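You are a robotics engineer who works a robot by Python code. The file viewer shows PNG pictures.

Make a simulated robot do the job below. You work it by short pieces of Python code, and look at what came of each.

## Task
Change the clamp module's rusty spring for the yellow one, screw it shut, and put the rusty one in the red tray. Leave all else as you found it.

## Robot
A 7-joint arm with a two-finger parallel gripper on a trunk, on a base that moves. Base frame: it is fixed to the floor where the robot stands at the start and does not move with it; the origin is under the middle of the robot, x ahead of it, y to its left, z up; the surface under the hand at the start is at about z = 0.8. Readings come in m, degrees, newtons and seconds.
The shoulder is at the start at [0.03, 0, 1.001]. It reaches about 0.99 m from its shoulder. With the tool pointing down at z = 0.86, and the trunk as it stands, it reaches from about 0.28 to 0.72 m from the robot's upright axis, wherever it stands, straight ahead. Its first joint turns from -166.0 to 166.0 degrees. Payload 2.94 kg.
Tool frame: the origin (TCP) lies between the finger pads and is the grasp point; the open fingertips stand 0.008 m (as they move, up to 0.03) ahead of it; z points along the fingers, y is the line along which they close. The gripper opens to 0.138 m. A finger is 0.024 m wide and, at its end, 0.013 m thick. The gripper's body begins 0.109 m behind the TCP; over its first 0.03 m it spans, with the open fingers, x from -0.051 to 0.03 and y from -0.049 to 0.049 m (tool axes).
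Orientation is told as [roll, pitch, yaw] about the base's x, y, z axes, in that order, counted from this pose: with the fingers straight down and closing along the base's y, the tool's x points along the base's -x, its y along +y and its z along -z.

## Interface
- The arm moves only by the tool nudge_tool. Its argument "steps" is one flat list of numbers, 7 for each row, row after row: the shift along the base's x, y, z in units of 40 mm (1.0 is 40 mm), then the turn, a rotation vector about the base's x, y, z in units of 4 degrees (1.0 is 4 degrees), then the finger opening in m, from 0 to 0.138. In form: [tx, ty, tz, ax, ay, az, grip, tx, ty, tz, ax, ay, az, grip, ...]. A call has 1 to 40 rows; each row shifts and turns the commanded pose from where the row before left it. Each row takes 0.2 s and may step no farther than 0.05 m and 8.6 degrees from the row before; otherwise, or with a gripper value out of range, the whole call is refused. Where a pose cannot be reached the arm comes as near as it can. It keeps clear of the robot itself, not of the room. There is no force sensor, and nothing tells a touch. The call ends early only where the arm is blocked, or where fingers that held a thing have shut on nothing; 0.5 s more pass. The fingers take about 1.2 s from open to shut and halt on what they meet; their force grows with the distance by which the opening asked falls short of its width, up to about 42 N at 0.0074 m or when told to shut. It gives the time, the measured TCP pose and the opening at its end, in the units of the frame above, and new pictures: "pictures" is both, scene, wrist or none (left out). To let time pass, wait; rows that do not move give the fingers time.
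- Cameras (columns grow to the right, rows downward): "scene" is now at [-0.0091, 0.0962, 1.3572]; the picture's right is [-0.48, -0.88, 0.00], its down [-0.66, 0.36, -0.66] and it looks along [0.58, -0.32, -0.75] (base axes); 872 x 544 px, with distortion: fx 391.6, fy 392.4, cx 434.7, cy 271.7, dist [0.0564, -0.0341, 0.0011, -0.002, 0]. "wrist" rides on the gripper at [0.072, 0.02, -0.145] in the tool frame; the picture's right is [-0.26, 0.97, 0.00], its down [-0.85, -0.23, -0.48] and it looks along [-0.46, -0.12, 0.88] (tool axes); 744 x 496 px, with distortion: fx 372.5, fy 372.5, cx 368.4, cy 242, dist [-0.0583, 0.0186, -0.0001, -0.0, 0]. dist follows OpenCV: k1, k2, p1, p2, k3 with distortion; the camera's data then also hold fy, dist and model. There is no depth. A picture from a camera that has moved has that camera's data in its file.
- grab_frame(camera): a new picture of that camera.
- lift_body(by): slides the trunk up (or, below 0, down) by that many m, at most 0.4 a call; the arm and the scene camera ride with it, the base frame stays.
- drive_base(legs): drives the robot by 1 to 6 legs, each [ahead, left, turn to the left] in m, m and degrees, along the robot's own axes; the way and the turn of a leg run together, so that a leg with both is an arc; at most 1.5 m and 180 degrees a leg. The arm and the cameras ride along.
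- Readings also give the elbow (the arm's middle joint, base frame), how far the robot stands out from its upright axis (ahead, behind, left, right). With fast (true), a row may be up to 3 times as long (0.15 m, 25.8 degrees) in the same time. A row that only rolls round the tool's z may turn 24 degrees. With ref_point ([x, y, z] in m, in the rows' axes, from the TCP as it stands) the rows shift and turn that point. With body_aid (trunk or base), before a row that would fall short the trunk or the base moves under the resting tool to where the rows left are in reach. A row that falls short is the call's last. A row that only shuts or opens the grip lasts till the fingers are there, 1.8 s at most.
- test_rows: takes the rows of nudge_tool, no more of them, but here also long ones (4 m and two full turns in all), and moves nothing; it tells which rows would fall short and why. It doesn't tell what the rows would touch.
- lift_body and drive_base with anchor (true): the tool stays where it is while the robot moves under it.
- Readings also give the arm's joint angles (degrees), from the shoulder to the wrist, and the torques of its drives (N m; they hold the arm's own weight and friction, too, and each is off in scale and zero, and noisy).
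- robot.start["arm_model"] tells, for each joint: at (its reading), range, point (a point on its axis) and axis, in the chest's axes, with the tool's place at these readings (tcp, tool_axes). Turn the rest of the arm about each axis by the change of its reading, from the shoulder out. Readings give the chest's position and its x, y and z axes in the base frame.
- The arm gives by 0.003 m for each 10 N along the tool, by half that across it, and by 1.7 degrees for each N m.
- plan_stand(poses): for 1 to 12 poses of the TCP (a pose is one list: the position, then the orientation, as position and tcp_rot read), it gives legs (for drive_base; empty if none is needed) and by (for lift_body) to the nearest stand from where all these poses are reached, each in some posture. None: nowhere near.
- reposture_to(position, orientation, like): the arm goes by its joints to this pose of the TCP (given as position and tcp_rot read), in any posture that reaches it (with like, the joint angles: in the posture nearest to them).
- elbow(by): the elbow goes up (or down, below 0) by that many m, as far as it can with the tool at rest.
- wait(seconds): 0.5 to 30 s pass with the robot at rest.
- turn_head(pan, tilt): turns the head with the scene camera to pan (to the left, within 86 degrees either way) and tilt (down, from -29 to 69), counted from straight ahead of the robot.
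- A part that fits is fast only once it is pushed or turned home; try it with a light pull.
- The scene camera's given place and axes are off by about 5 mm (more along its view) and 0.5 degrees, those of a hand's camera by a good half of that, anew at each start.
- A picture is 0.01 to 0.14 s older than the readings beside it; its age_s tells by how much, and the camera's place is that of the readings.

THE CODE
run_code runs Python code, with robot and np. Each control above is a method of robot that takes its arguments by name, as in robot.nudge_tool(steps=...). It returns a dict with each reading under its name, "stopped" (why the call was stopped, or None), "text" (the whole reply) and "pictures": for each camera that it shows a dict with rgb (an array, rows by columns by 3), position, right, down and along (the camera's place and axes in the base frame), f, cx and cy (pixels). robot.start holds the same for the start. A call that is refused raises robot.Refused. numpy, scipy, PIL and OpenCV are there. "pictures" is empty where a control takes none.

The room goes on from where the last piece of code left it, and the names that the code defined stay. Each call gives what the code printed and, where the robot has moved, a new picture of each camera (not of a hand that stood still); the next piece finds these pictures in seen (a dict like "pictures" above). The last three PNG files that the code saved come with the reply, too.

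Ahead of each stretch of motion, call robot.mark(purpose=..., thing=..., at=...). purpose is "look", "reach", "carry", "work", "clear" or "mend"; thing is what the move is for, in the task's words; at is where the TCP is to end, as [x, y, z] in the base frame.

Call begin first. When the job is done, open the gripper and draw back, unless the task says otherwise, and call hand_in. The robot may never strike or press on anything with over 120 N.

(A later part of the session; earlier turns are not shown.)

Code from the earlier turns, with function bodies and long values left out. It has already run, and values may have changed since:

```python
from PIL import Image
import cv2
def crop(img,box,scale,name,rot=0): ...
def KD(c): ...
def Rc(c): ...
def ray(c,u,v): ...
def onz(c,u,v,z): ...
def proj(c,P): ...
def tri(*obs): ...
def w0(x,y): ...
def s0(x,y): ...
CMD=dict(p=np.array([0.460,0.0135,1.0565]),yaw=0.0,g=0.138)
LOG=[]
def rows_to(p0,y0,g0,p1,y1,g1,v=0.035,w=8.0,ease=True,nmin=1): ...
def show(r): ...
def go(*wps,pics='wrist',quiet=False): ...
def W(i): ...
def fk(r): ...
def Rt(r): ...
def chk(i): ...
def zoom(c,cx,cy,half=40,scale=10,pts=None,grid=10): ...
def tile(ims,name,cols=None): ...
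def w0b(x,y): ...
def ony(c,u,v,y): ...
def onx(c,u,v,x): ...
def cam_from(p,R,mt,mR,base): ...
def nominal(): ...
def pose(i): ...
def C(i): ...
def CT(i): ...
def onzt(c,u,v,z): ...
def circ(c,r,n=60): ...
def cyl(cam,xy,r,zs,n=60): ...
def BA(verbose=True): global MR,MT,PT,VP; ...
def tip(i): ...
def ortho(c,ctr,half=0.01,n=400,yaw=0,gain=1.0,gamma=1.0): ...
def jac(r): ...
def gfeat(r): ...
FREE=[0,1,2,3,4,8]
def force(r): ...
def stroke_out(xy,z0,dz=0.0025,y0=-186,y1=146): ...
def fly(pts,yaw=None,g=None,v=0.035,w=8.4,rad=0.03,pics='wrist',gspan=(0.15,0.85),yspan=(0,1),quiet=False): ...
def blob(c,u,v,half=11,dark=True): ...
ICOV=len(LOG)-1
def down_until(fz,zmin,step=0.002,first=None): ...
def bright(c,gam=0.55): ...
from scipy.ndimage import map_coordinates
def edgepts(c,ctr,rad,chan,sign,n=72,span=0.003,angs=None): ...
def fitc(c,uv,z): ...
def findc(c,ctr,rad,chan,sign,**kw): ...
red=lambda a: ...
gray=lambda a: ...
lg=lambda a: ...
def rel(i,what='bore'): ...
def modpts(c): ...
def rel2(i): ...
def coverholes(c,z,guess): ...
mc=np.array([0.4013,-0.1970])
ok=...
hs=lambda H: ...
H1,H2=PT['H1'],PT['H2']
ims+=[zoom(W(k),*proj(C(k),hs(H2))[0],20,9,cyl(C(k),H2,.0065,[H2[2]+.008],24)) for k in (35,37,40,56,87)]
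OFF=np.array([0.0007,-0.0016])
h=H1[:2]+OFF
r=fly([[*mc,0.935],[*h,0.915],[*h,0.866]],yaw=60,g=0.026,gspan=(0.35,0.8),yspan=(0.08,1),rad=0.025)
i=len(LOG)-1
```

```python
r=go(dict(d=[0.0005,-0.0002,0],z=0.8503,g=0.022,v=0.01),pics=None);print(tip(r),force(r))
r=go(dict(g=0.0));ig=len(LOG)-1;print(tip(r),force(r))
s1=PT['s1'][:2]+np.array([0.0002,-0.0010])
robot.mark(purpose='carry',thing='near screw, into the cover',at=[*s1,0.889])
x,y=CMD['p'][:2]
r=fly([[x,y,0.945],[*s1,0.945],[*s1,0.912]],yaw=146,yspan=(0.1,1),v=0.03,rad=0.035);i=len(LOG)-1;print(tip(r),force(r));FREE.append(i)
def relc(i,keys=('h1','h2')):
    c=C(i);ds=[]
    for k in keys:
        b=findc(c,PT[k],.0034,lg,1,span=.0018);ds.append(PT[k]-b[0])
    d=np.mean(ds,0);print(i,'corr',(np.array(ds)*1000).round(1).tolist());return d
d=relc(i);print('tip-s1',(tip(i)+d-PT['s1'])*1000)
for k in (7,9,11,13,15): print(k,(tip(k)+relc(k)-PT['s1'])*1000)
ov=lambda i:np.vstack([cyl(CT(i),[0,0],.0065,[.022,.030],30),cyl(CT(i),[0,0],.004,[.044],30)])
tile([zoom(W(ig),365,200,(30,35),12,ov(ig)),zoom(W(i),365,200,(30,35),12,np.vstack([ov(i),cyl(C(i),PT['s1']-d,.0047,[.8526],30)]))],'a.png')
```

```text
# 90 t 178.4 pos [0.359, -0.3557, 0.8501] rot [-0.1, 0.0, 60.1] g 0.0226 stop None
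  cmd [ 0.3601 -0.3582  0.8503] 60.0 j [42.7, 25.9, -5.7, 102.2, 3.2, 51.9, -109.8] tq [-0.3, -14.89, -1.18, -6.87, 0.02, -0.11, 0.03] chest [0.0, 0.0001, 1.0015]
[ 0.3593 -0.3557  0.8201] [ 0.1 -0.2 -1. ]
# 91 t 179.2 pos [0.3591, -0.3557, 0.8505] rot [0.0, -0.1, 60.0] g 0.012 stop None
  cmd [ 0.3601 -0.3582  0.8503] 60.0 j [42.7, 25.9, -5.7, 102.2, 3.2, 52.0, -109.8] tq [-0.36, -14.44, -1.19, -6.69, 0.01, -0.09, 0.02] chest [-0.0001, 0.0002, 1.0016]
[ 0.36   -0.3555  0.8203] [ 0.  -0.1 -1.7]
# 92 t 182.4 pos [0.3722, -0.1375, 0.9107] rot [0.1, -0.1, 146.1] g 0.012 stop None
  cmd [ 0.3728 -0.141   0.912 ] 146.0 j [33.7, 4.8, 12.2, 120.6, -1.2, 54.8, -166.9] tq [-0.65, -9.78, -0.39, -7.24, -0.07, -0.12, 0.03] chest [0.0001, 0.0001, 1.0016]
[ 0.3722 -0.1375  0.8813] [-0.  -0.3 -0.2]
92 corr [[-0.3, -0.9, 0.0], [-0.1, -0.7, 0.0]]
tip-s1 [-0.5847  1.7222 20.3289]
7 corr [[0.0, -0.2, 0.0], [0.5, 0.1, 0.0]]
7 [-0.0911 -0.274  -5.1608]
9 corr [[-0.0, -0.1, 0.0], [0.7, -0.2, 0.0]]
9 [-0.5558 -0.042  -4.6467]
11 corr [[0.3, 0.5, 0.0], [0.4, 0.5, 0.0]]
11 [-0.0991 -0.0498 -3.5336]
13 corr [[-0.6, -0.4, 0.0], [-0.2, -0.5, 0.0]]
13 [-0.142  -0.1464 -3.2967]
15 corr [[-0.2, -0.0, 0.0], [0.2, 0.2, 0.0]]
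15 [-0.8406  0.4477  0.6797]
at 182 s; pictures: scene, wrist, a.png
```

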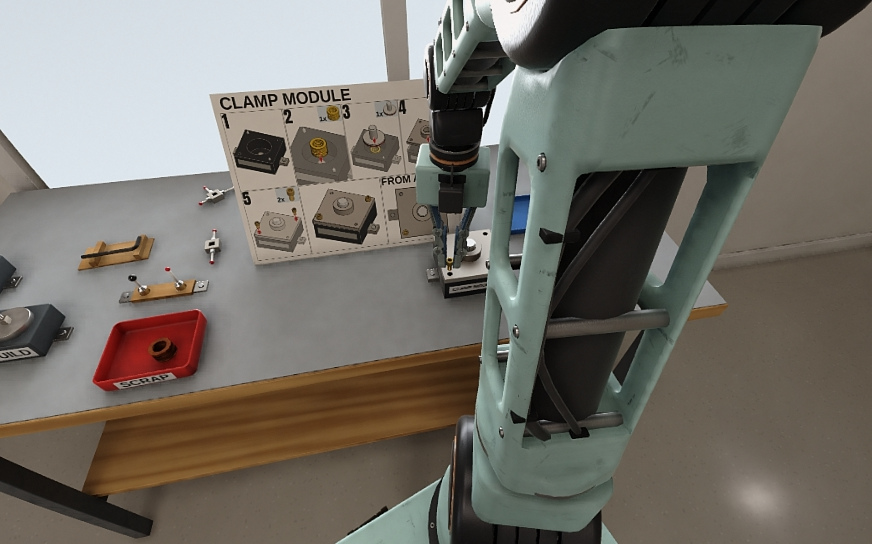

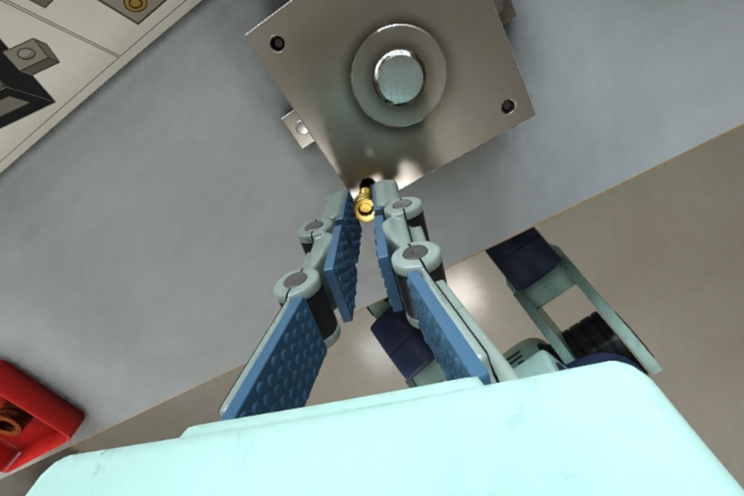

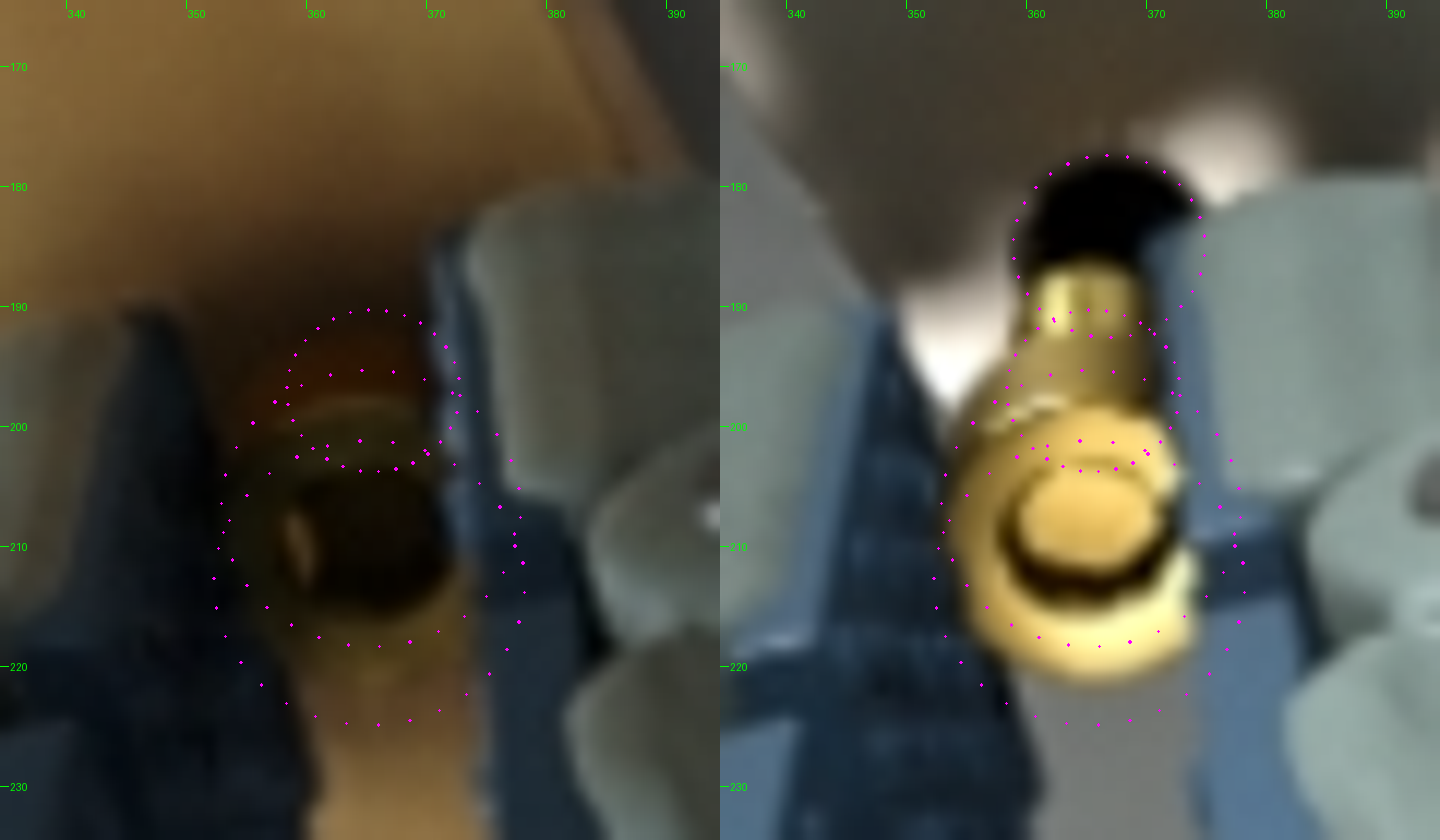

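```python
want=np.array([-0.0010,0.0004])
r=go(dict(d=[-0.0003,-0.0011,0],z=0.9015,v=0.005,ease=False),quiet=True);i=len(LOG)-1;print(force(r))
e=(tip(i)+relc(i)-PT['s1'])[:2]-want;print('err',e*1000)
r=go(dict(d=[*(-0.7*e),0],z=0.895,v=0.0035,ease=False),quiet=True);i=len(LOG)-1;f=force(r);print(f,(tip(i)+relc(i)-PT['s1'])*1000)
if f[2]>-2.5:
    r=down_until(-2.5,0.885,step=0.0015,first=0.8885);i=len(LOG)-1;print((tip(i)+relc(i)-PT['s1'])*1000)
print(CMD)
zoom(W(i),365,200,(30,35),12,ov(i)).save('a.png')
```

```text
[ 0.1 -0.   0. ]
93 corr [[0.0, -0.7, 0.0], [0.4, -0.5, 0.0]]
err [ 0.6426 -0.2092]
94 corr [[0.2, -0.3, 0.0], [0.4, -0.2, 0.0]]
[ 0.1 -0.1  0.2] [ 0.0446 -0.1216  3.5962]
95 0.8885 [-0.1 -0.  -4.7] [ 0.3716 -0.1393  0.8594]
95 corr [[-0.1, -0.7, 0.0], [0.4, -0.3, 0.0]]
[-0.9397  0.1857 -1.6277]
{'p': array([ 0.3721, -0.142 ,  0.8885]), 'yaw': np.float64(146.0), 'g': np.float64(0.0)}
at 185 s; pictures: scene, wrist, a.png
```

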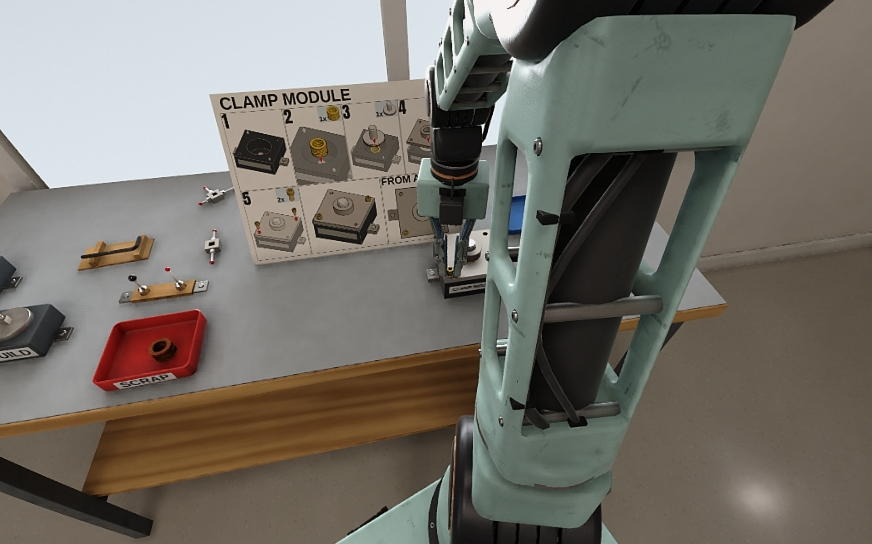

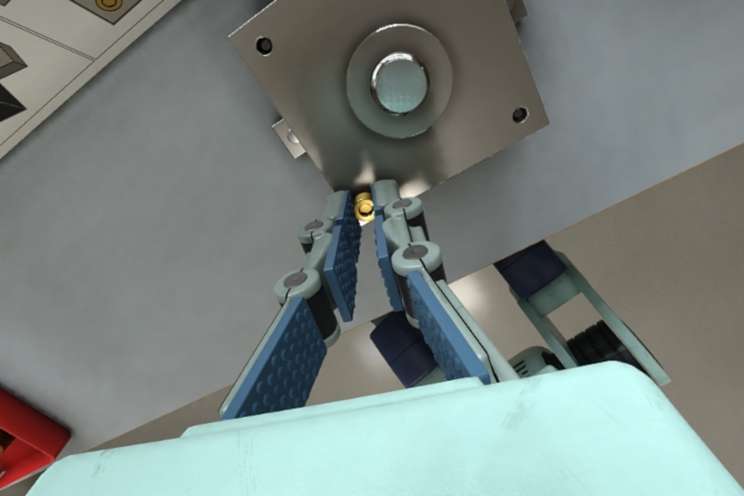

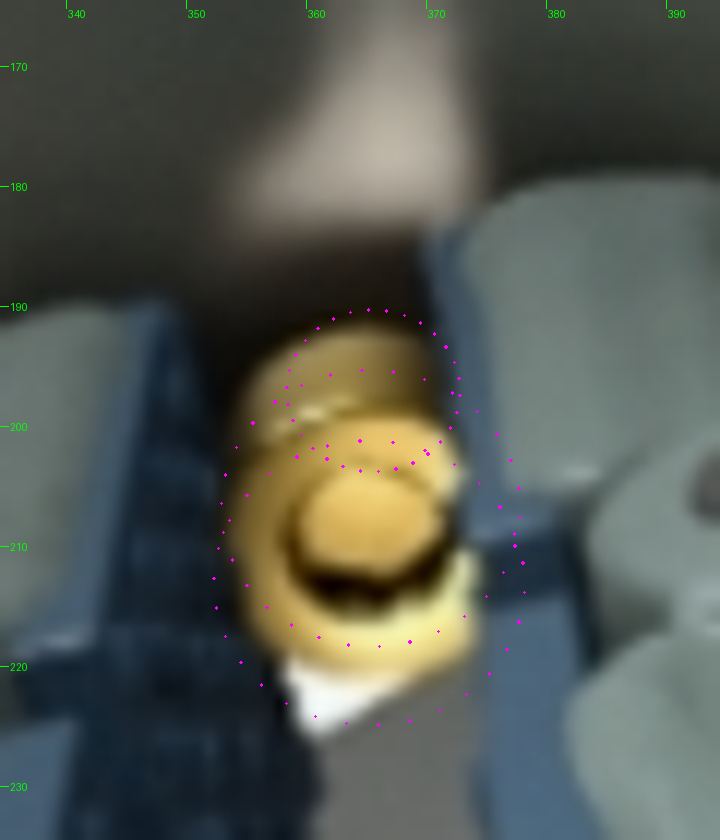

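```python
def turn_ecc(y1,ecc,dz,dxy=(0,0),w=20):
    y0=CMD['yaw'];p0=CMD['p'].copy();n=int(np.ceil(abs(y1-y0)/w))
    E=lambda y:np.array([np.cos(np.radians(y)),np.sin(np.radians(y)),0])*ecc
    cs=np.cumsum(np.r_[.5,np.ones(n-1),.5])/n
    return go(*[dict(p=p0-E(y0)+E(y0+(y1-y0)*c)+np.array([*dxy,dz])*c,yaw=y0+(y1-y0)*c,w=24) for c in cs],pics='both')
S1=np.array([0.3729,-0.1418])
robot.mark(purpose='work',thing='near screw: screw it in',at=[*S1,0.884])
r=turn_ecc(-186,0.0009,-0.001,(0,0.0006));i=len(LOG)-1;print(force(r),(tip(i)+relc(i)-PT['s1'])*1000)
tile([zoom(W(k),365,205,(35,40),7) for k in (12,14,i)],'a.png')
```

```text
# 96 t 188.6 pos [0.3719, -0.1389, 0.8878] rot [0.0, 0.1, 173.7] g 0.012 stop None
  cmd [ 0.3719 -0.1418  0.8875] -186.0 j [7.0, 6.9, -16.3, 122.5, 2.6, 50.8, 161.5] tq [-0.77, -8.21, -1.07, -5.58, 0.13, -0.28, -0.01] chest [-0.0003, 0.0002, 1.0016]
96 corr [[-0.2, -0.9, 0.0], [0.0, -0.3, 0.0]]
[ 0.8  0.1 -5.6] [-1.0202 -0.0751 -1.9536]
at 189 s; pictures: scene, wrist, a.png
```

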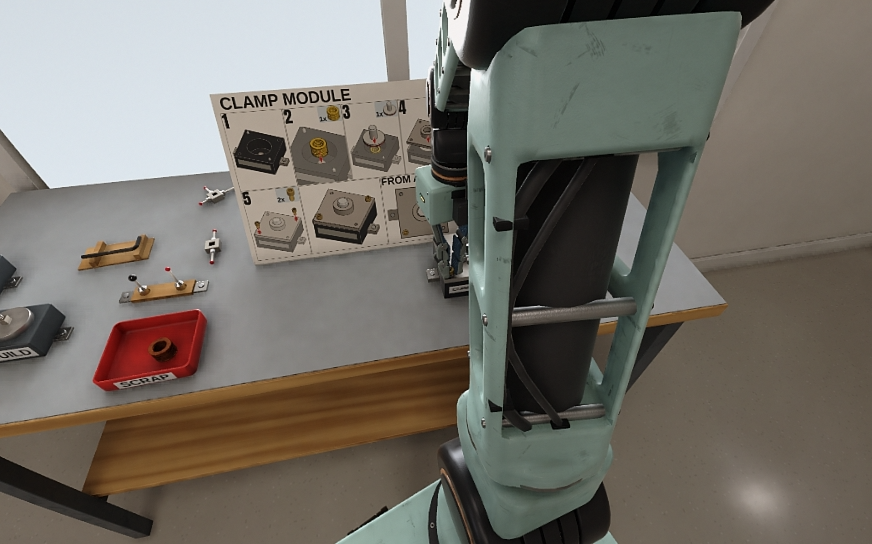

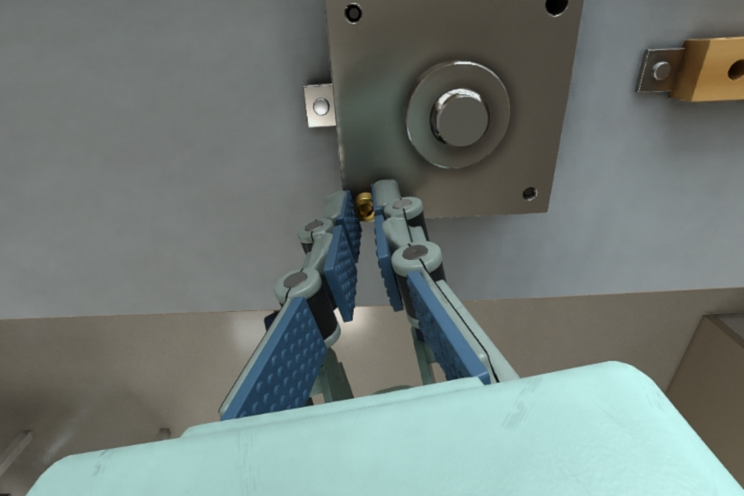

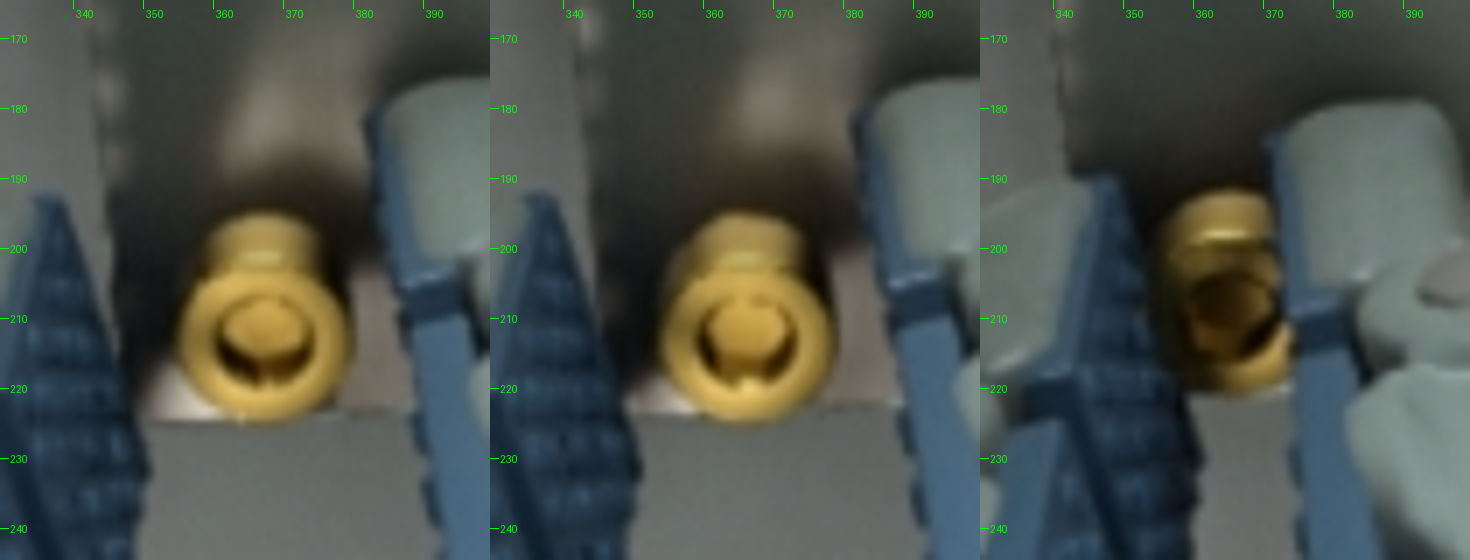

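```python
def stroke_in(xy,z0,dz=-0.0011,y0=146,y1=-186):
    r=go(dict(g=0.022),dict(p=[*xy,z0],yaw=y0,w=23),quiet=True,pics='both')
    if r['stopped']: return r,None
    FREE.append(len(LOG)-1);t0=tip(r)
    r=go(dict(g=0.0),dict(yaw=y1,z=z0+dz,w=23),pics='both',quiet=True)
    f=force(r);print(len(LOG)-1,'F',f,'T7',r['joint torques'][6],'yaw',r['tcp_rot'][2],'tip',t0,tip(r),'g',r['grip_width'],'j',r['joint angles'],r['stopped'])
    return r,f
n0=len(LOG)
for z0 in (0.8868,0.8858):
    r,f=stroke_in(S1,z0)
    if r['stopped'] or abs(r['joint torques'][6])>0.15: break
tile([zoom(W(k),365,205,(35,40),6) for k in range(n0,len(LOG))],'a.png')
```

```text
98 F [-0.6  0.8  0.3] T7 0.01 yaw 174.0 tip [ 0.3723 -0.1397  0.8568] [ 0.3722 -0.1398  0.8558] g 0.0133 j [8.0, 7.3, -15.0, 122.5, 2.2, 50.5, 161.7] None
100 F [0.  0.1 0.4] T7 0.0 yaw 174.1 tip [ 0.3732 -0.1397  0.8546] [ 0.3725 -0.1399  0.8536] g 0.013 j [4.1, 7.8, -19.5, 122.5, 3.5, 50.4, 160.2] None
at 205 s; pictures: scene, wrist, a.png
```

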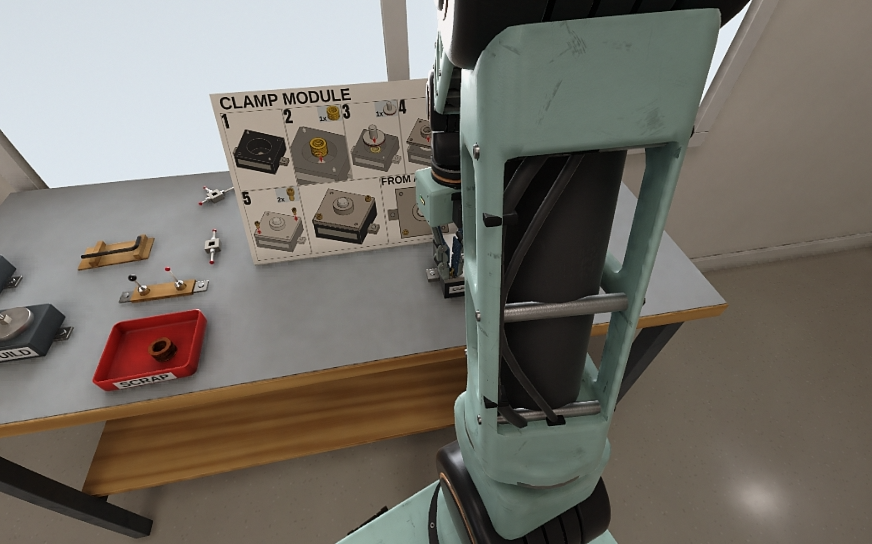

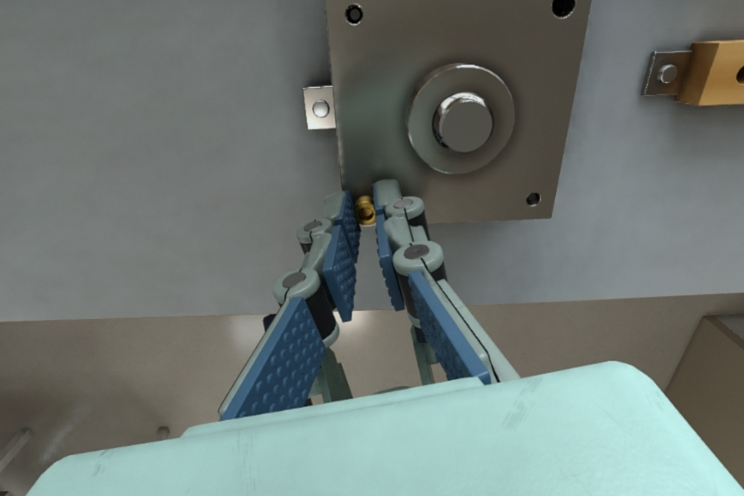

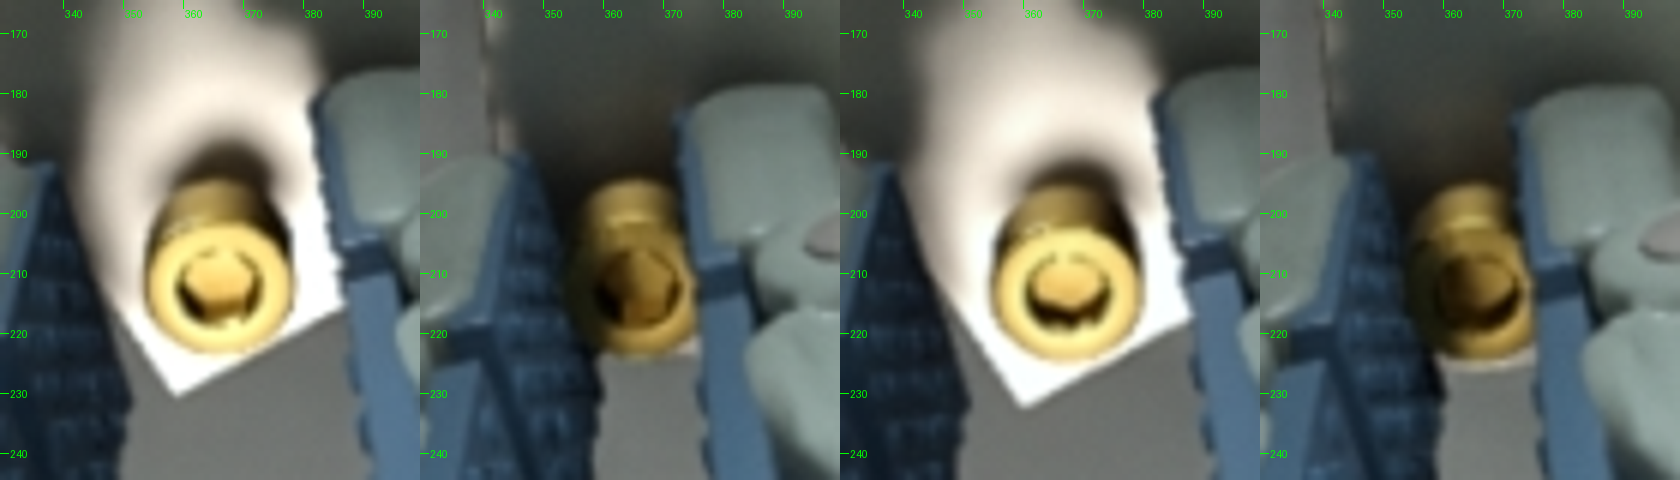

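```python
n0=len(LOG)
r,f=stroke_in(S1,0.8857,dz=-0.0009)
tile([zoom(bright(W(k),.8),365,205,(30,35),9) for k in (n0,n0+1,5)],'a.png')
```

```text
102 F [ 2.   2.7 -0.3] T7 0.0 yaw 173.7 tip [ 0.3724 -0.1392  0.855 ] [ 0.3719 -0.1393  0.8546] g 0.0131 j [7.1, 7.3, -16.0, 122.8, 2.6, 50.1, 161.6] None
at 214 s; pictures: scene, wrist, a.png
```

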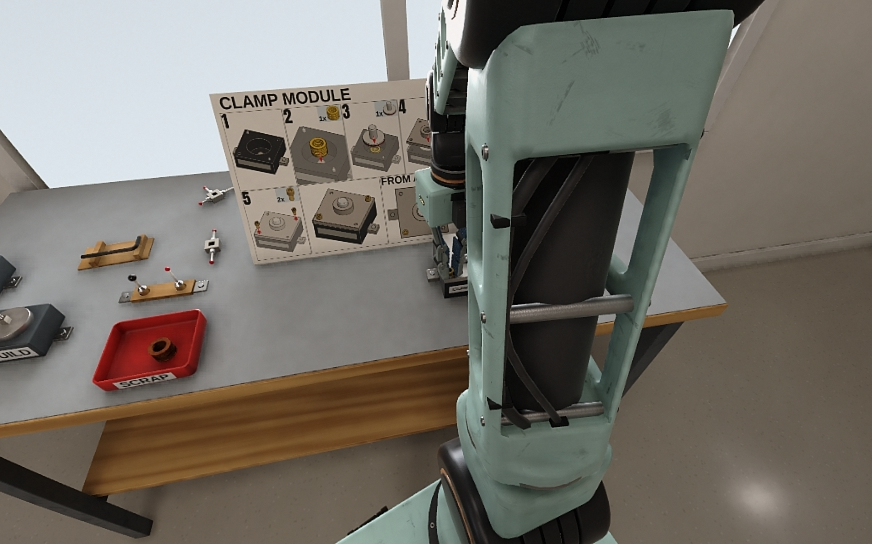

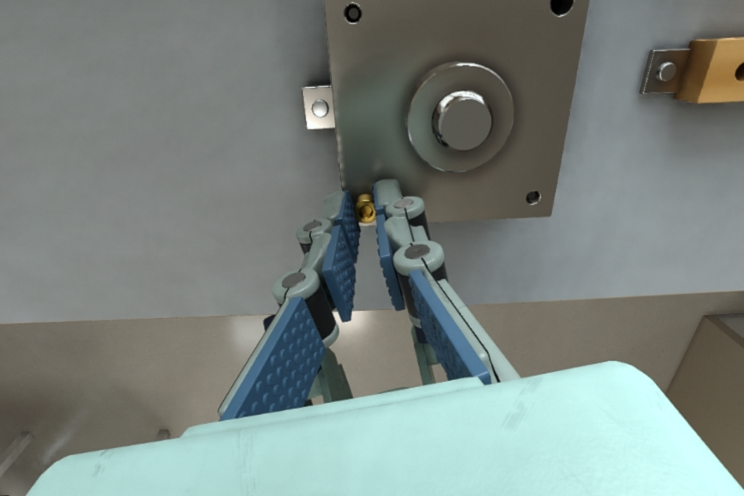

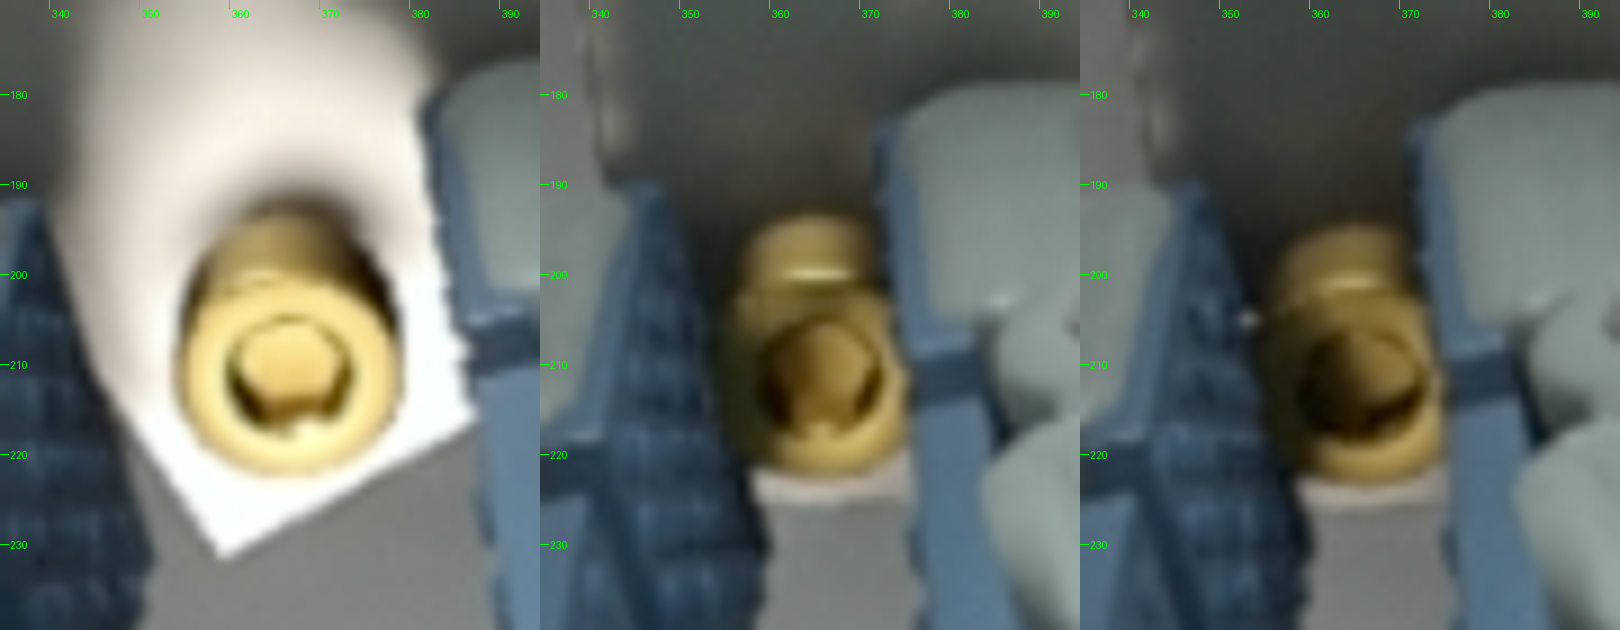

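```python
n0=len(LOG)
r=go(dict(g=0.022),dict(p=[S1[0]-0.0002,S1[1]-0.0002,0.8848],yaw=146,w=23),quiet=True);print(tip(r),force(r))
r=go(dict(g=0.0),quiet=True);print(tip(r),force(r),r['joint torques'][6])
def tighten(step=45,nmax=7,thr=0.15):
    for k in range(nmax):
        r=go(dict(yaw=CMD['yaw']-step,w=15,ease=False),quiet=True)
        print(len(LOG)-1,CMD['yaw'],r['tcp_rot'][2],'T7',r['joint torques'][6],force(r),r['grip_width'])
        if abs(r['joint torques'][6])>thr or r['stopped']: break
    return r
r=tighten(nmax=4)
tile([zoom(bright(W(k),.7),365,208,(20,22),10) for k in range(n0,len(LOG))],'a.png',3)
```

```text
[ 0.3728 -0.1389  0.8541] [ 0.1 -0.  -0.4]
[ 0.3725 -0.1395  0.854 ] [0.8 1.  0.5] -0.01
105 101.0 100.9 T7 -0.04 [-0.4  0.4  6.9] 0.0129
106 56.0 55.9 T7 -0.07 [0.4 0.1 6.5] 0.0129
107 11.0 11.2 T7 0.24 [-1.4  1.7  3.2] 0.0115
at 222 s; pictures: scene, wrist, a.png
```

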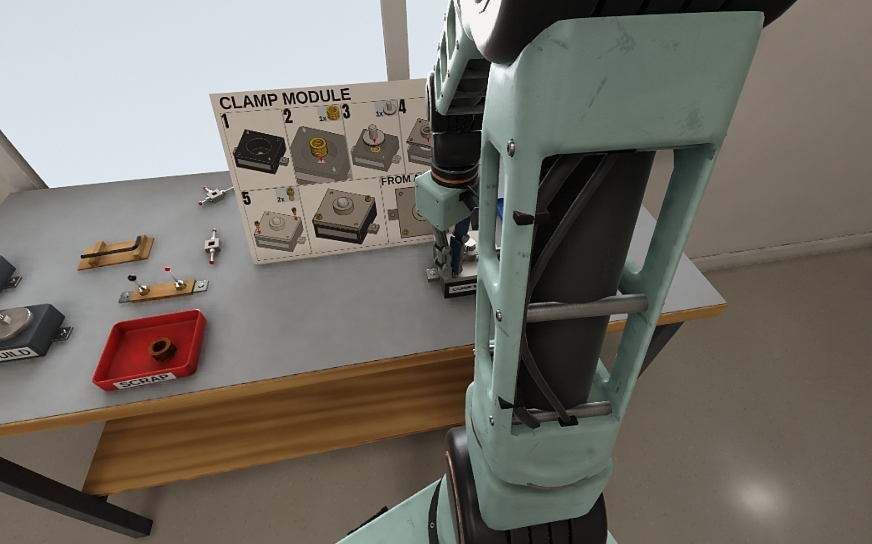

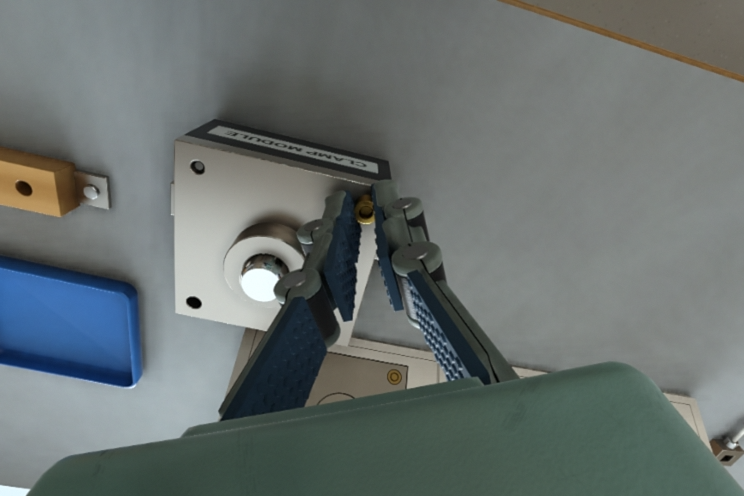

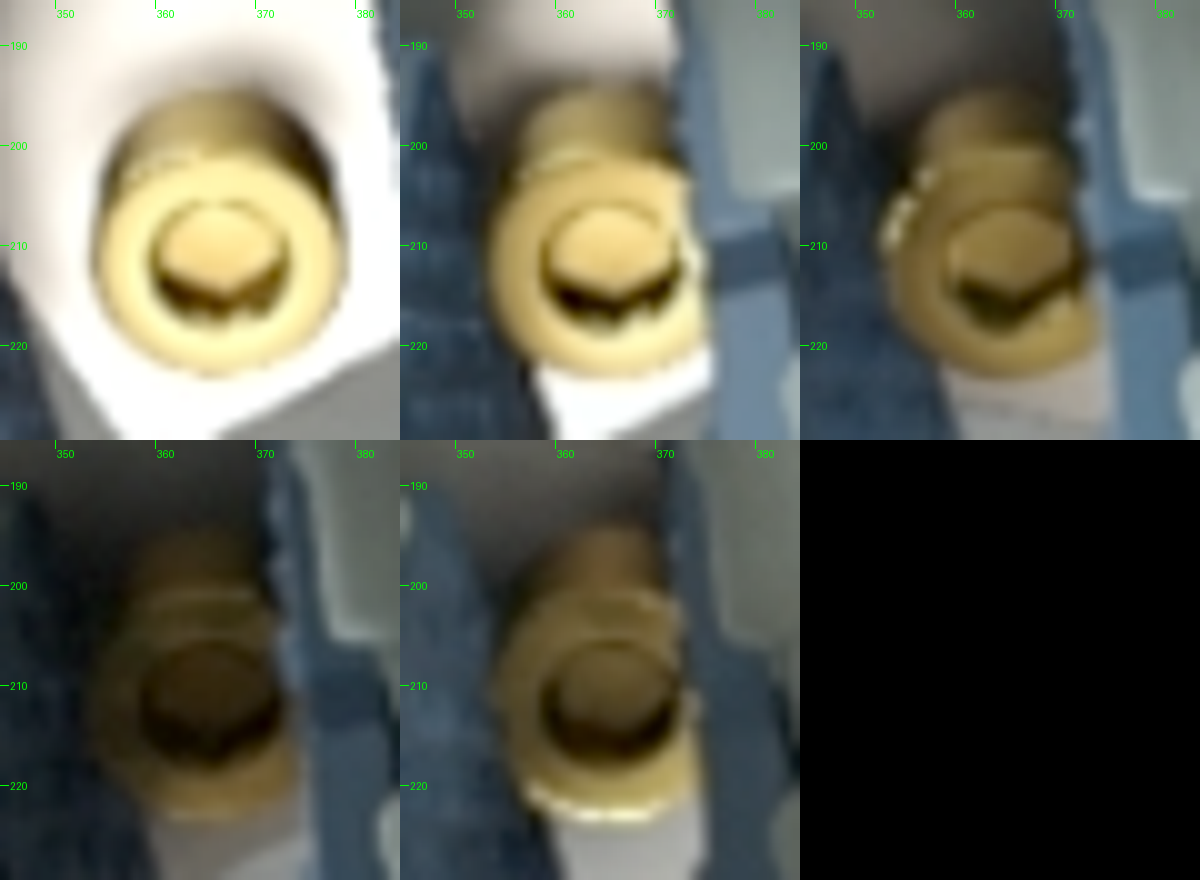

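```python
r=tighten(step=30,nmax=1)
i=len(LOG)-1
ims=[]
for k,uv in ((3,(367.2,188.8)),(104,(365.7,211.8)),(106,(365.5,212)),(107,(365.5,212)),(i,(365.5,212))):
    p=onz(C(k),*uv,0.861);ims.append(ortho(C(k),p,half=0.008,n=360,gain=1 if k<105 else 2.2))
tile(ims,'a.png')
```

```text
108 -19.0 -18.8 T7 0.21 [0.2 2.8 2.4] 0.013
at 223 s; pictures: scene, wrist, a.png
```

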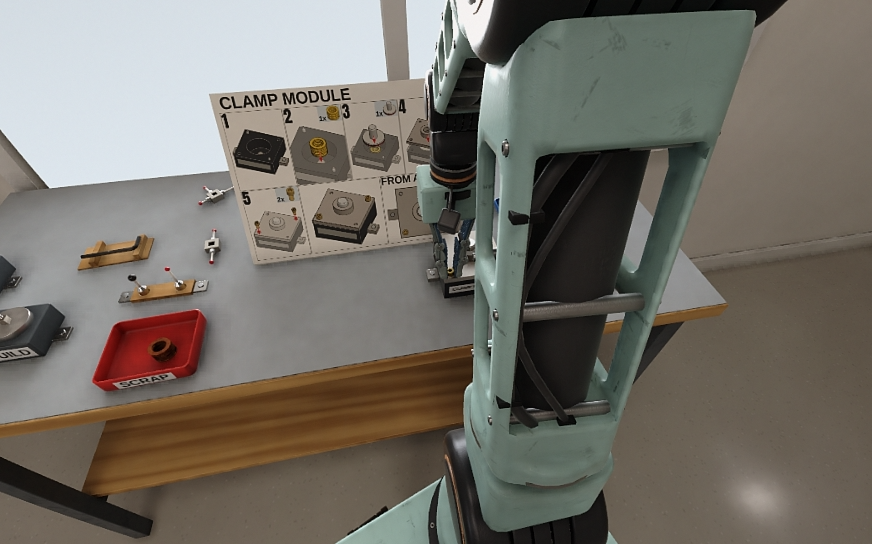

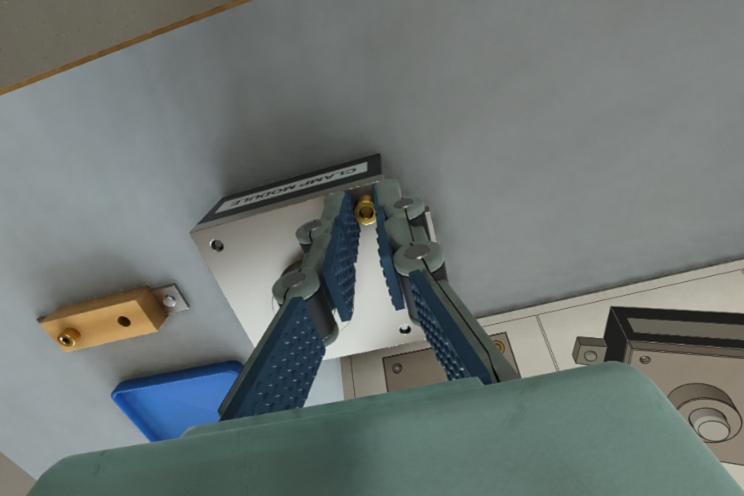

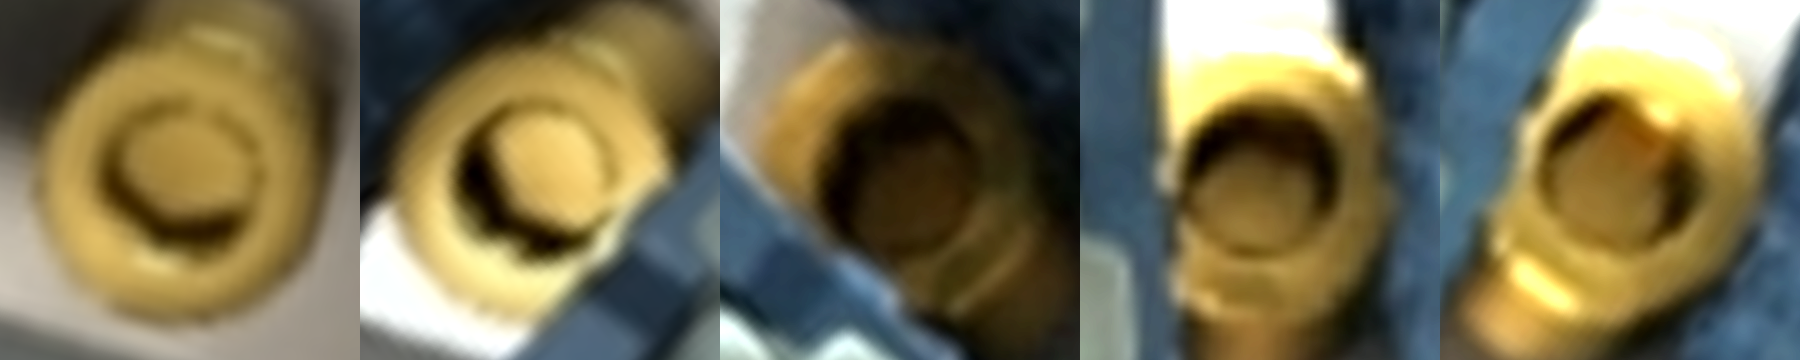

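```python
def hexang(k,uv,z):
    c=C(k);p=onz(c,*uv,z);im=np.log(c['rgb'].astype(float)[...,:2].mean(2)+10)
    im=cv2.resize(im[int(uv[1])-20:int(uv[1])+20,int(uv[0])-20:int(uv[0])+20],None,fx=8,fy=8,interpolation=cv2.INTER_CUBIC)
    o=np.array([int(uv[0])-20,int(uv[1])-20]);u0=proj(c,p)[0];A=np.c_[proj(c,p+[.001,0,0])[0]-u0,proj(c,p+[0,.001,0])[0]-u0]
    def samp(P):
        q=((P@A.T+u0-o)+.5)*8-.5;return map_coordinates(im,[q[...,1],q[...,0]],order=1)
    offs=np.array([(a,b) for a in np.arange(-.6,.61,.1) for b in np.arange(-.6,.61,.1)]);sc=[]
    for th in range(0,60,2):
        best=-9
        for ap in (2.9,3.05,3.2):
            an=np.radians(th+30+60*np.arange(6));N=np.c_[np.cos(an),np.sin(an)];T=np.c_[-N[:,1],N[:,0]];t=np.linspace(-1.6,1.6,9)
            P=(N[:,None]*ap+T[:,None]*t[None,:,None]).reshape(-1,2);NN=np.repeat(N,9,0)
            s_=(samp(offs[:,None]+P+NN*.2)-samp(offs[:,None]+P-NN*.2)).mean(1).max();best=max(best,s_)
        sc.append(best)
    sc=np.array(sc);ph=np.angle((sc*np.exp(6j*np.radians(np.arange(0,60,2)))).sum())
    return round(np.degrees(ph)/6%60,1),round((sc.max()-sc.min())/sc.max(),2)
for k in range(101,109):
    a=hexang(k,(365.8,211.8),0.861);print(k,LOG[k]['yaw'],a,'in hand',round((a[0]-LOG[k]['yaw'])%60,1),LOG[k]['r']['grip_width'])
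for k in range(5,10):
    a=hexang(k,(366.2,211.7),0.861);print(k,LOG[k]['yaw'],a,'in hand',round((a[0]-LOG[k]['yaw'])%60,1),LOG[k]['r']['grip_width'])
```

```text
101 146.0 (np.float64(45.1), np.float64(0.15)) in hand 19.1 0.0217
102 -186.0 (np.float64(51.6), np.float64(0.12)) in hand 57.6 0.0131
103 146.0 (np.float64(45.1), np.float64(0.15)) in hand 19.1 0.0222
104 146.0 (np.float64(30.6), np.float64(0.06)) in hand 4.6 0.0129
105 101.0 (np.float64(29.1), np.float64(0.33)) in hand 48.1 0.0129
106 56.0 (np.float64(46.8), np.float64(0.02)) in hand 50.8 0.0129
107 11.0 (np.float64(39.1), np.float64(0.07)) in hand 28.1 0.0115
108 -19.0 (np.float64(1.8), np.float64(0.15)) in hand 20.8 0.013
5 -186.0 (np.float64(11.3), np.float64(0.11)) in hand 17.3 0.0123
6 -96.0 (np.float64(14.8), np.float64(0.14)) in hand 50.8 0.0117
7 146.0 (np.float64(33.6), np.float64(0.11)) in hand 7.6 0.0117
8 -186.0 (np.float64(50.5), np.float64(0.07)) in hand 56.5 0.0214
9 146.0 (np.float64(46.1), np.float64(0.2)) in hand 20.1 0.0133
at 223 s; pictures: none, as the robot has not moved
```

```python
def norm(im):
    a=np.asarray(im.convert('L')).astype(float);n=a.shape[0];c=a[n//5:-n//5,n//5:-n//5]
    a=np.log(a+6);lo,hi=np.log(np.percentile(c,1)+6),np.log(np.percentile(c,92)+6)
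    return Image.fromarray((255*np.clip((a-lo)/(hi-lo),0,1)).astype(np.uint8)).convert('RGB')
ims=[]
for k in (103,104,105,106,107,108):
    p=onz(C(k),365.7,212,0.861);ims.append(norm(ortho(C(k),p,half=0.007,n=240)))
tile(ims,'a.png')
```

```text
at 223 s; pictures: a.png
```

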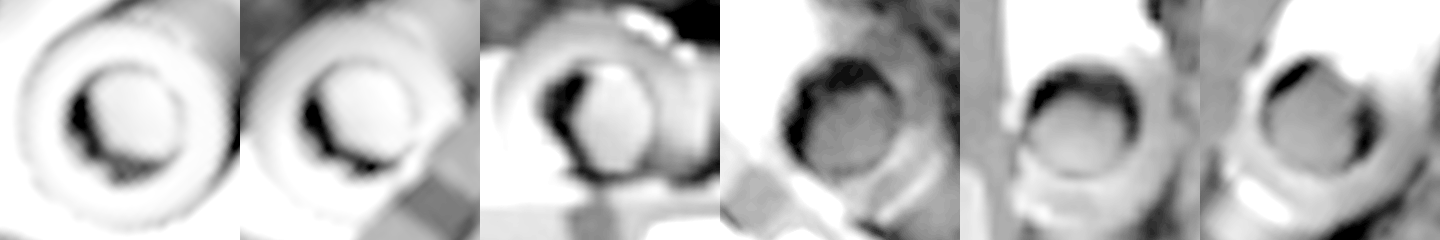

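```python
r=tighten(step=40,nmax=1)
ims=[];im2=[]
for k in (106,107,108,109):
    p=onz(C(k),365.7,212,0.861);o=ortho(C(k),p,half=0.007,n=300);ims.append(norm(o));im2.append(ortho(C(k),p,half=0.007,n=300,gain=1.6))
tile(ims+im2,'a.png',4)
```

```text
109 -59.0 -58.8 T7 0.03 [-0.   0.4 -2.9] 0.0112
at 224 s; pictures: scene, wrist, a.png
```

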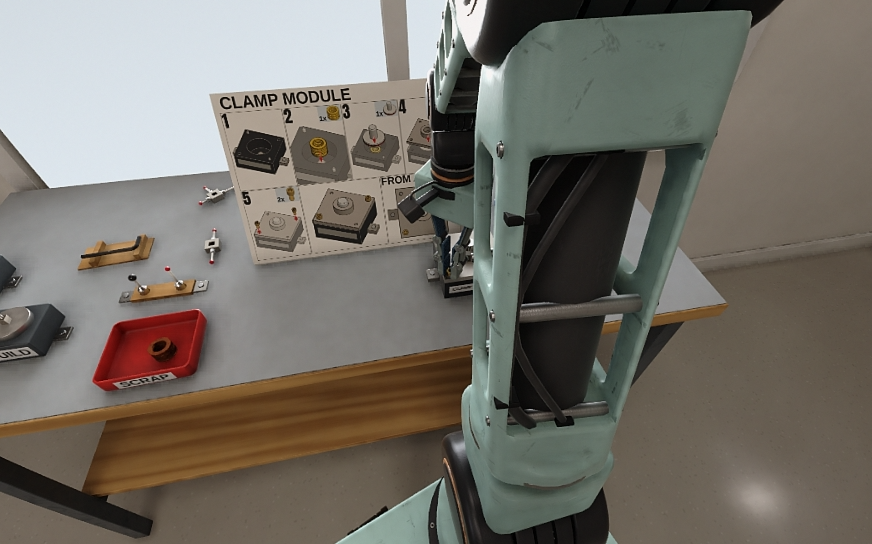

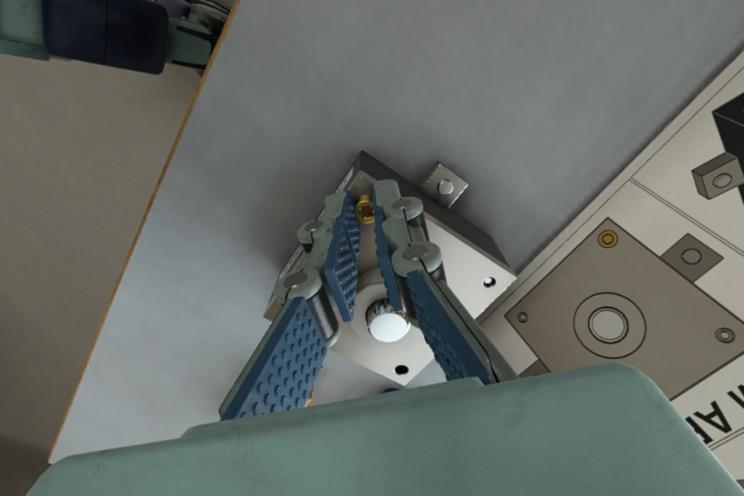

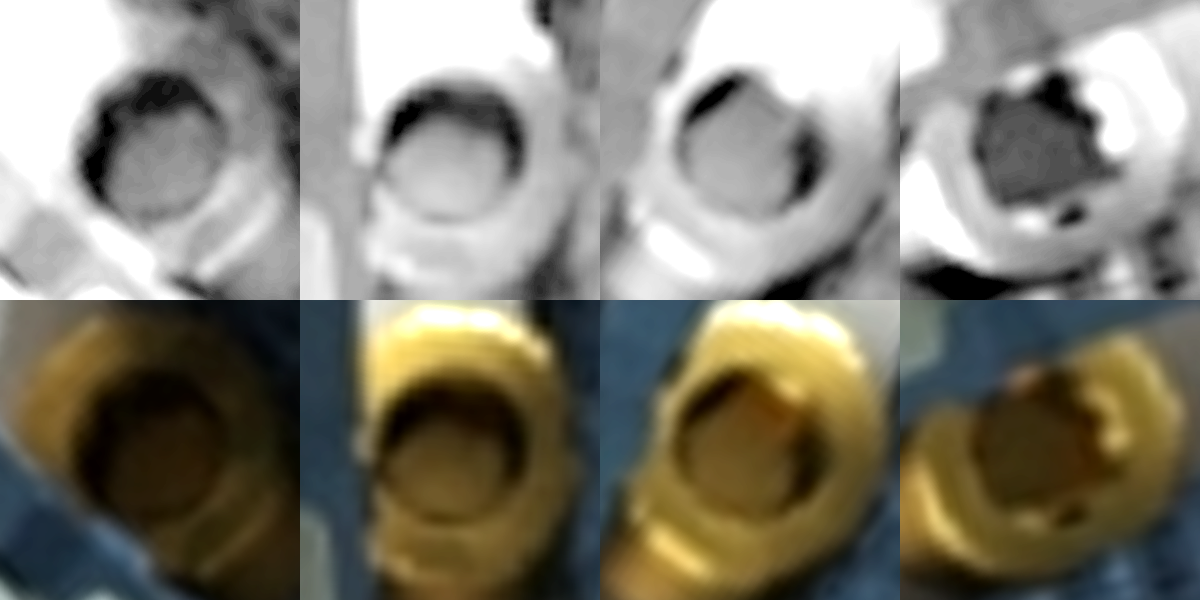

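```python
r=tighten(step=12,nmax=1)
ims=[];im2=[]
for k in (108,109,110):
    p=onz(C(k),365.7,212,0.861);o=ortho(C(k),p,half=0.007,n=300);ims.append(norm(o));im2.append(ortho(C(k),p,half=0.007,n=300,gain=1.6))
tile(ims+im2,'a.png',3)
```

```text
110 -71.0 -70.4 T7 0.33 [ 0.9  0.7 -3. ] 0.0123
at 225 s; pictures: scene, wrist, a.png
```

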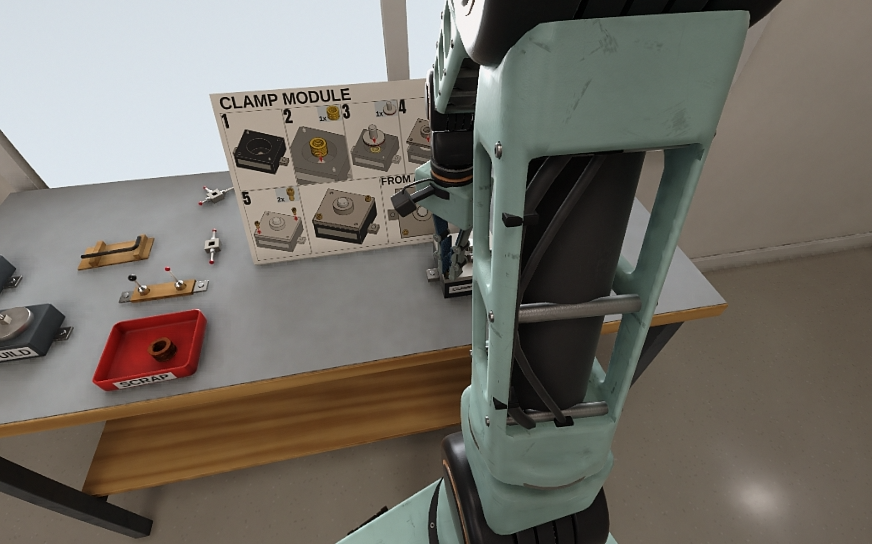

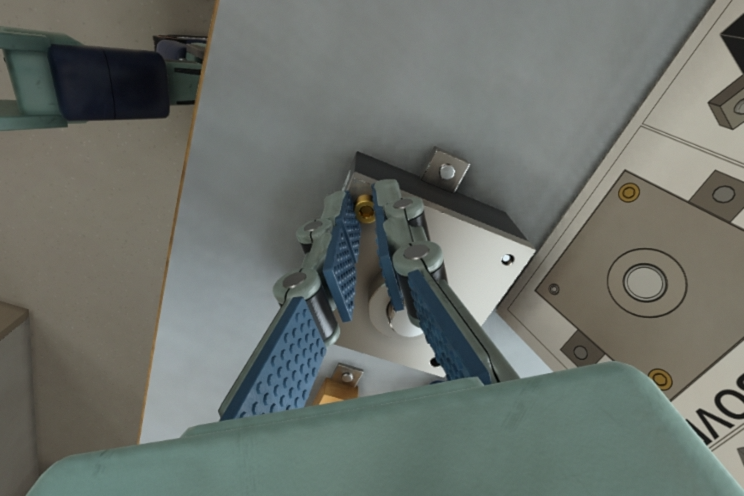

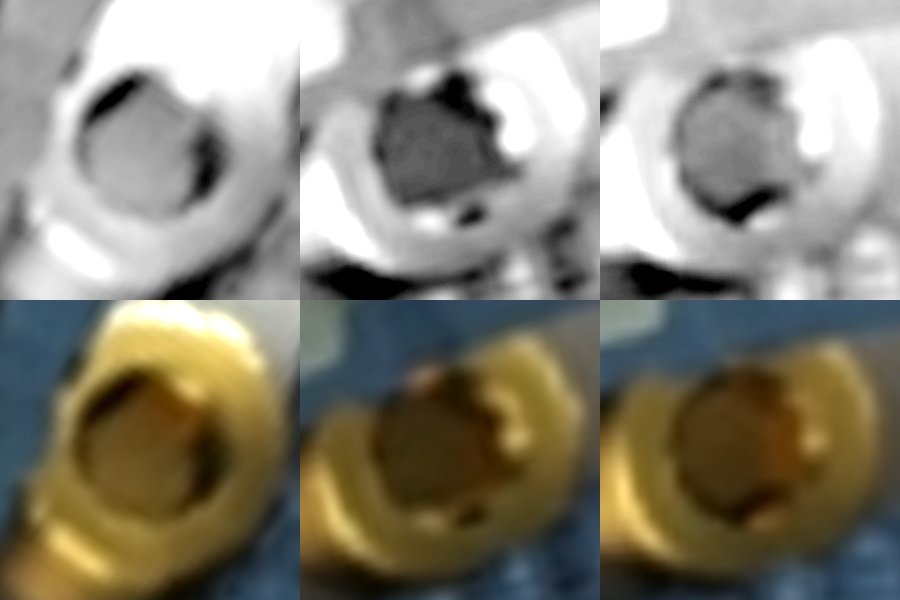

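```python
robot.mark(purpose='clear',thing='near screw',at=[*S1,0.925])
r=go(dict(g=0.025),pics=None,quiet=True)
h=H2[:2]+np.array([0.0008,-0.0023])
robot.mark(purpose='reach',thing='far screw, in the holder',at=[*h,0.8495])
x,y=CMD['p'][:2]
r=fly([[x,y,0.935],[*h,0.92],[*h,0.863]],yaw=40,yspan=(0.08,1),rad=0.025);i=len(LOG)-1;print(tip(r),force(r));FREE.append(i)
zoom(W(i),365,200,(35,35),12,cyl(C(i),H2,.0065,[H2[2]+.008],24)).save('a.png');print(proj(C(i),hs(H2)),H2)
```

```text
# 112 t 229.4 pos [0.3452, -0.4016, 0.8619] rot [0.2, 0.1, 40.2] g 0.0252 stop None
  cmd [ 0.3447 -0.4041  0.863 ] 40.0 j [50.3, 28.5, -2.2, 95.5, 1.2, 56.2, -93.1] tq [-0.05, -16.62, -0.89, -7.24, 0.06, -0.15, -0.03] chest [0.0013, 0.0005, 1.0005]
[ 0.3452 -0.4018  0.8316] [ 0.1 -0.1 -0.1]
[[366.4922 201.1879]] [ 0.3439 -0.4018  0.8184]
at 229 s; pictures: scene, wrist, a.png
```

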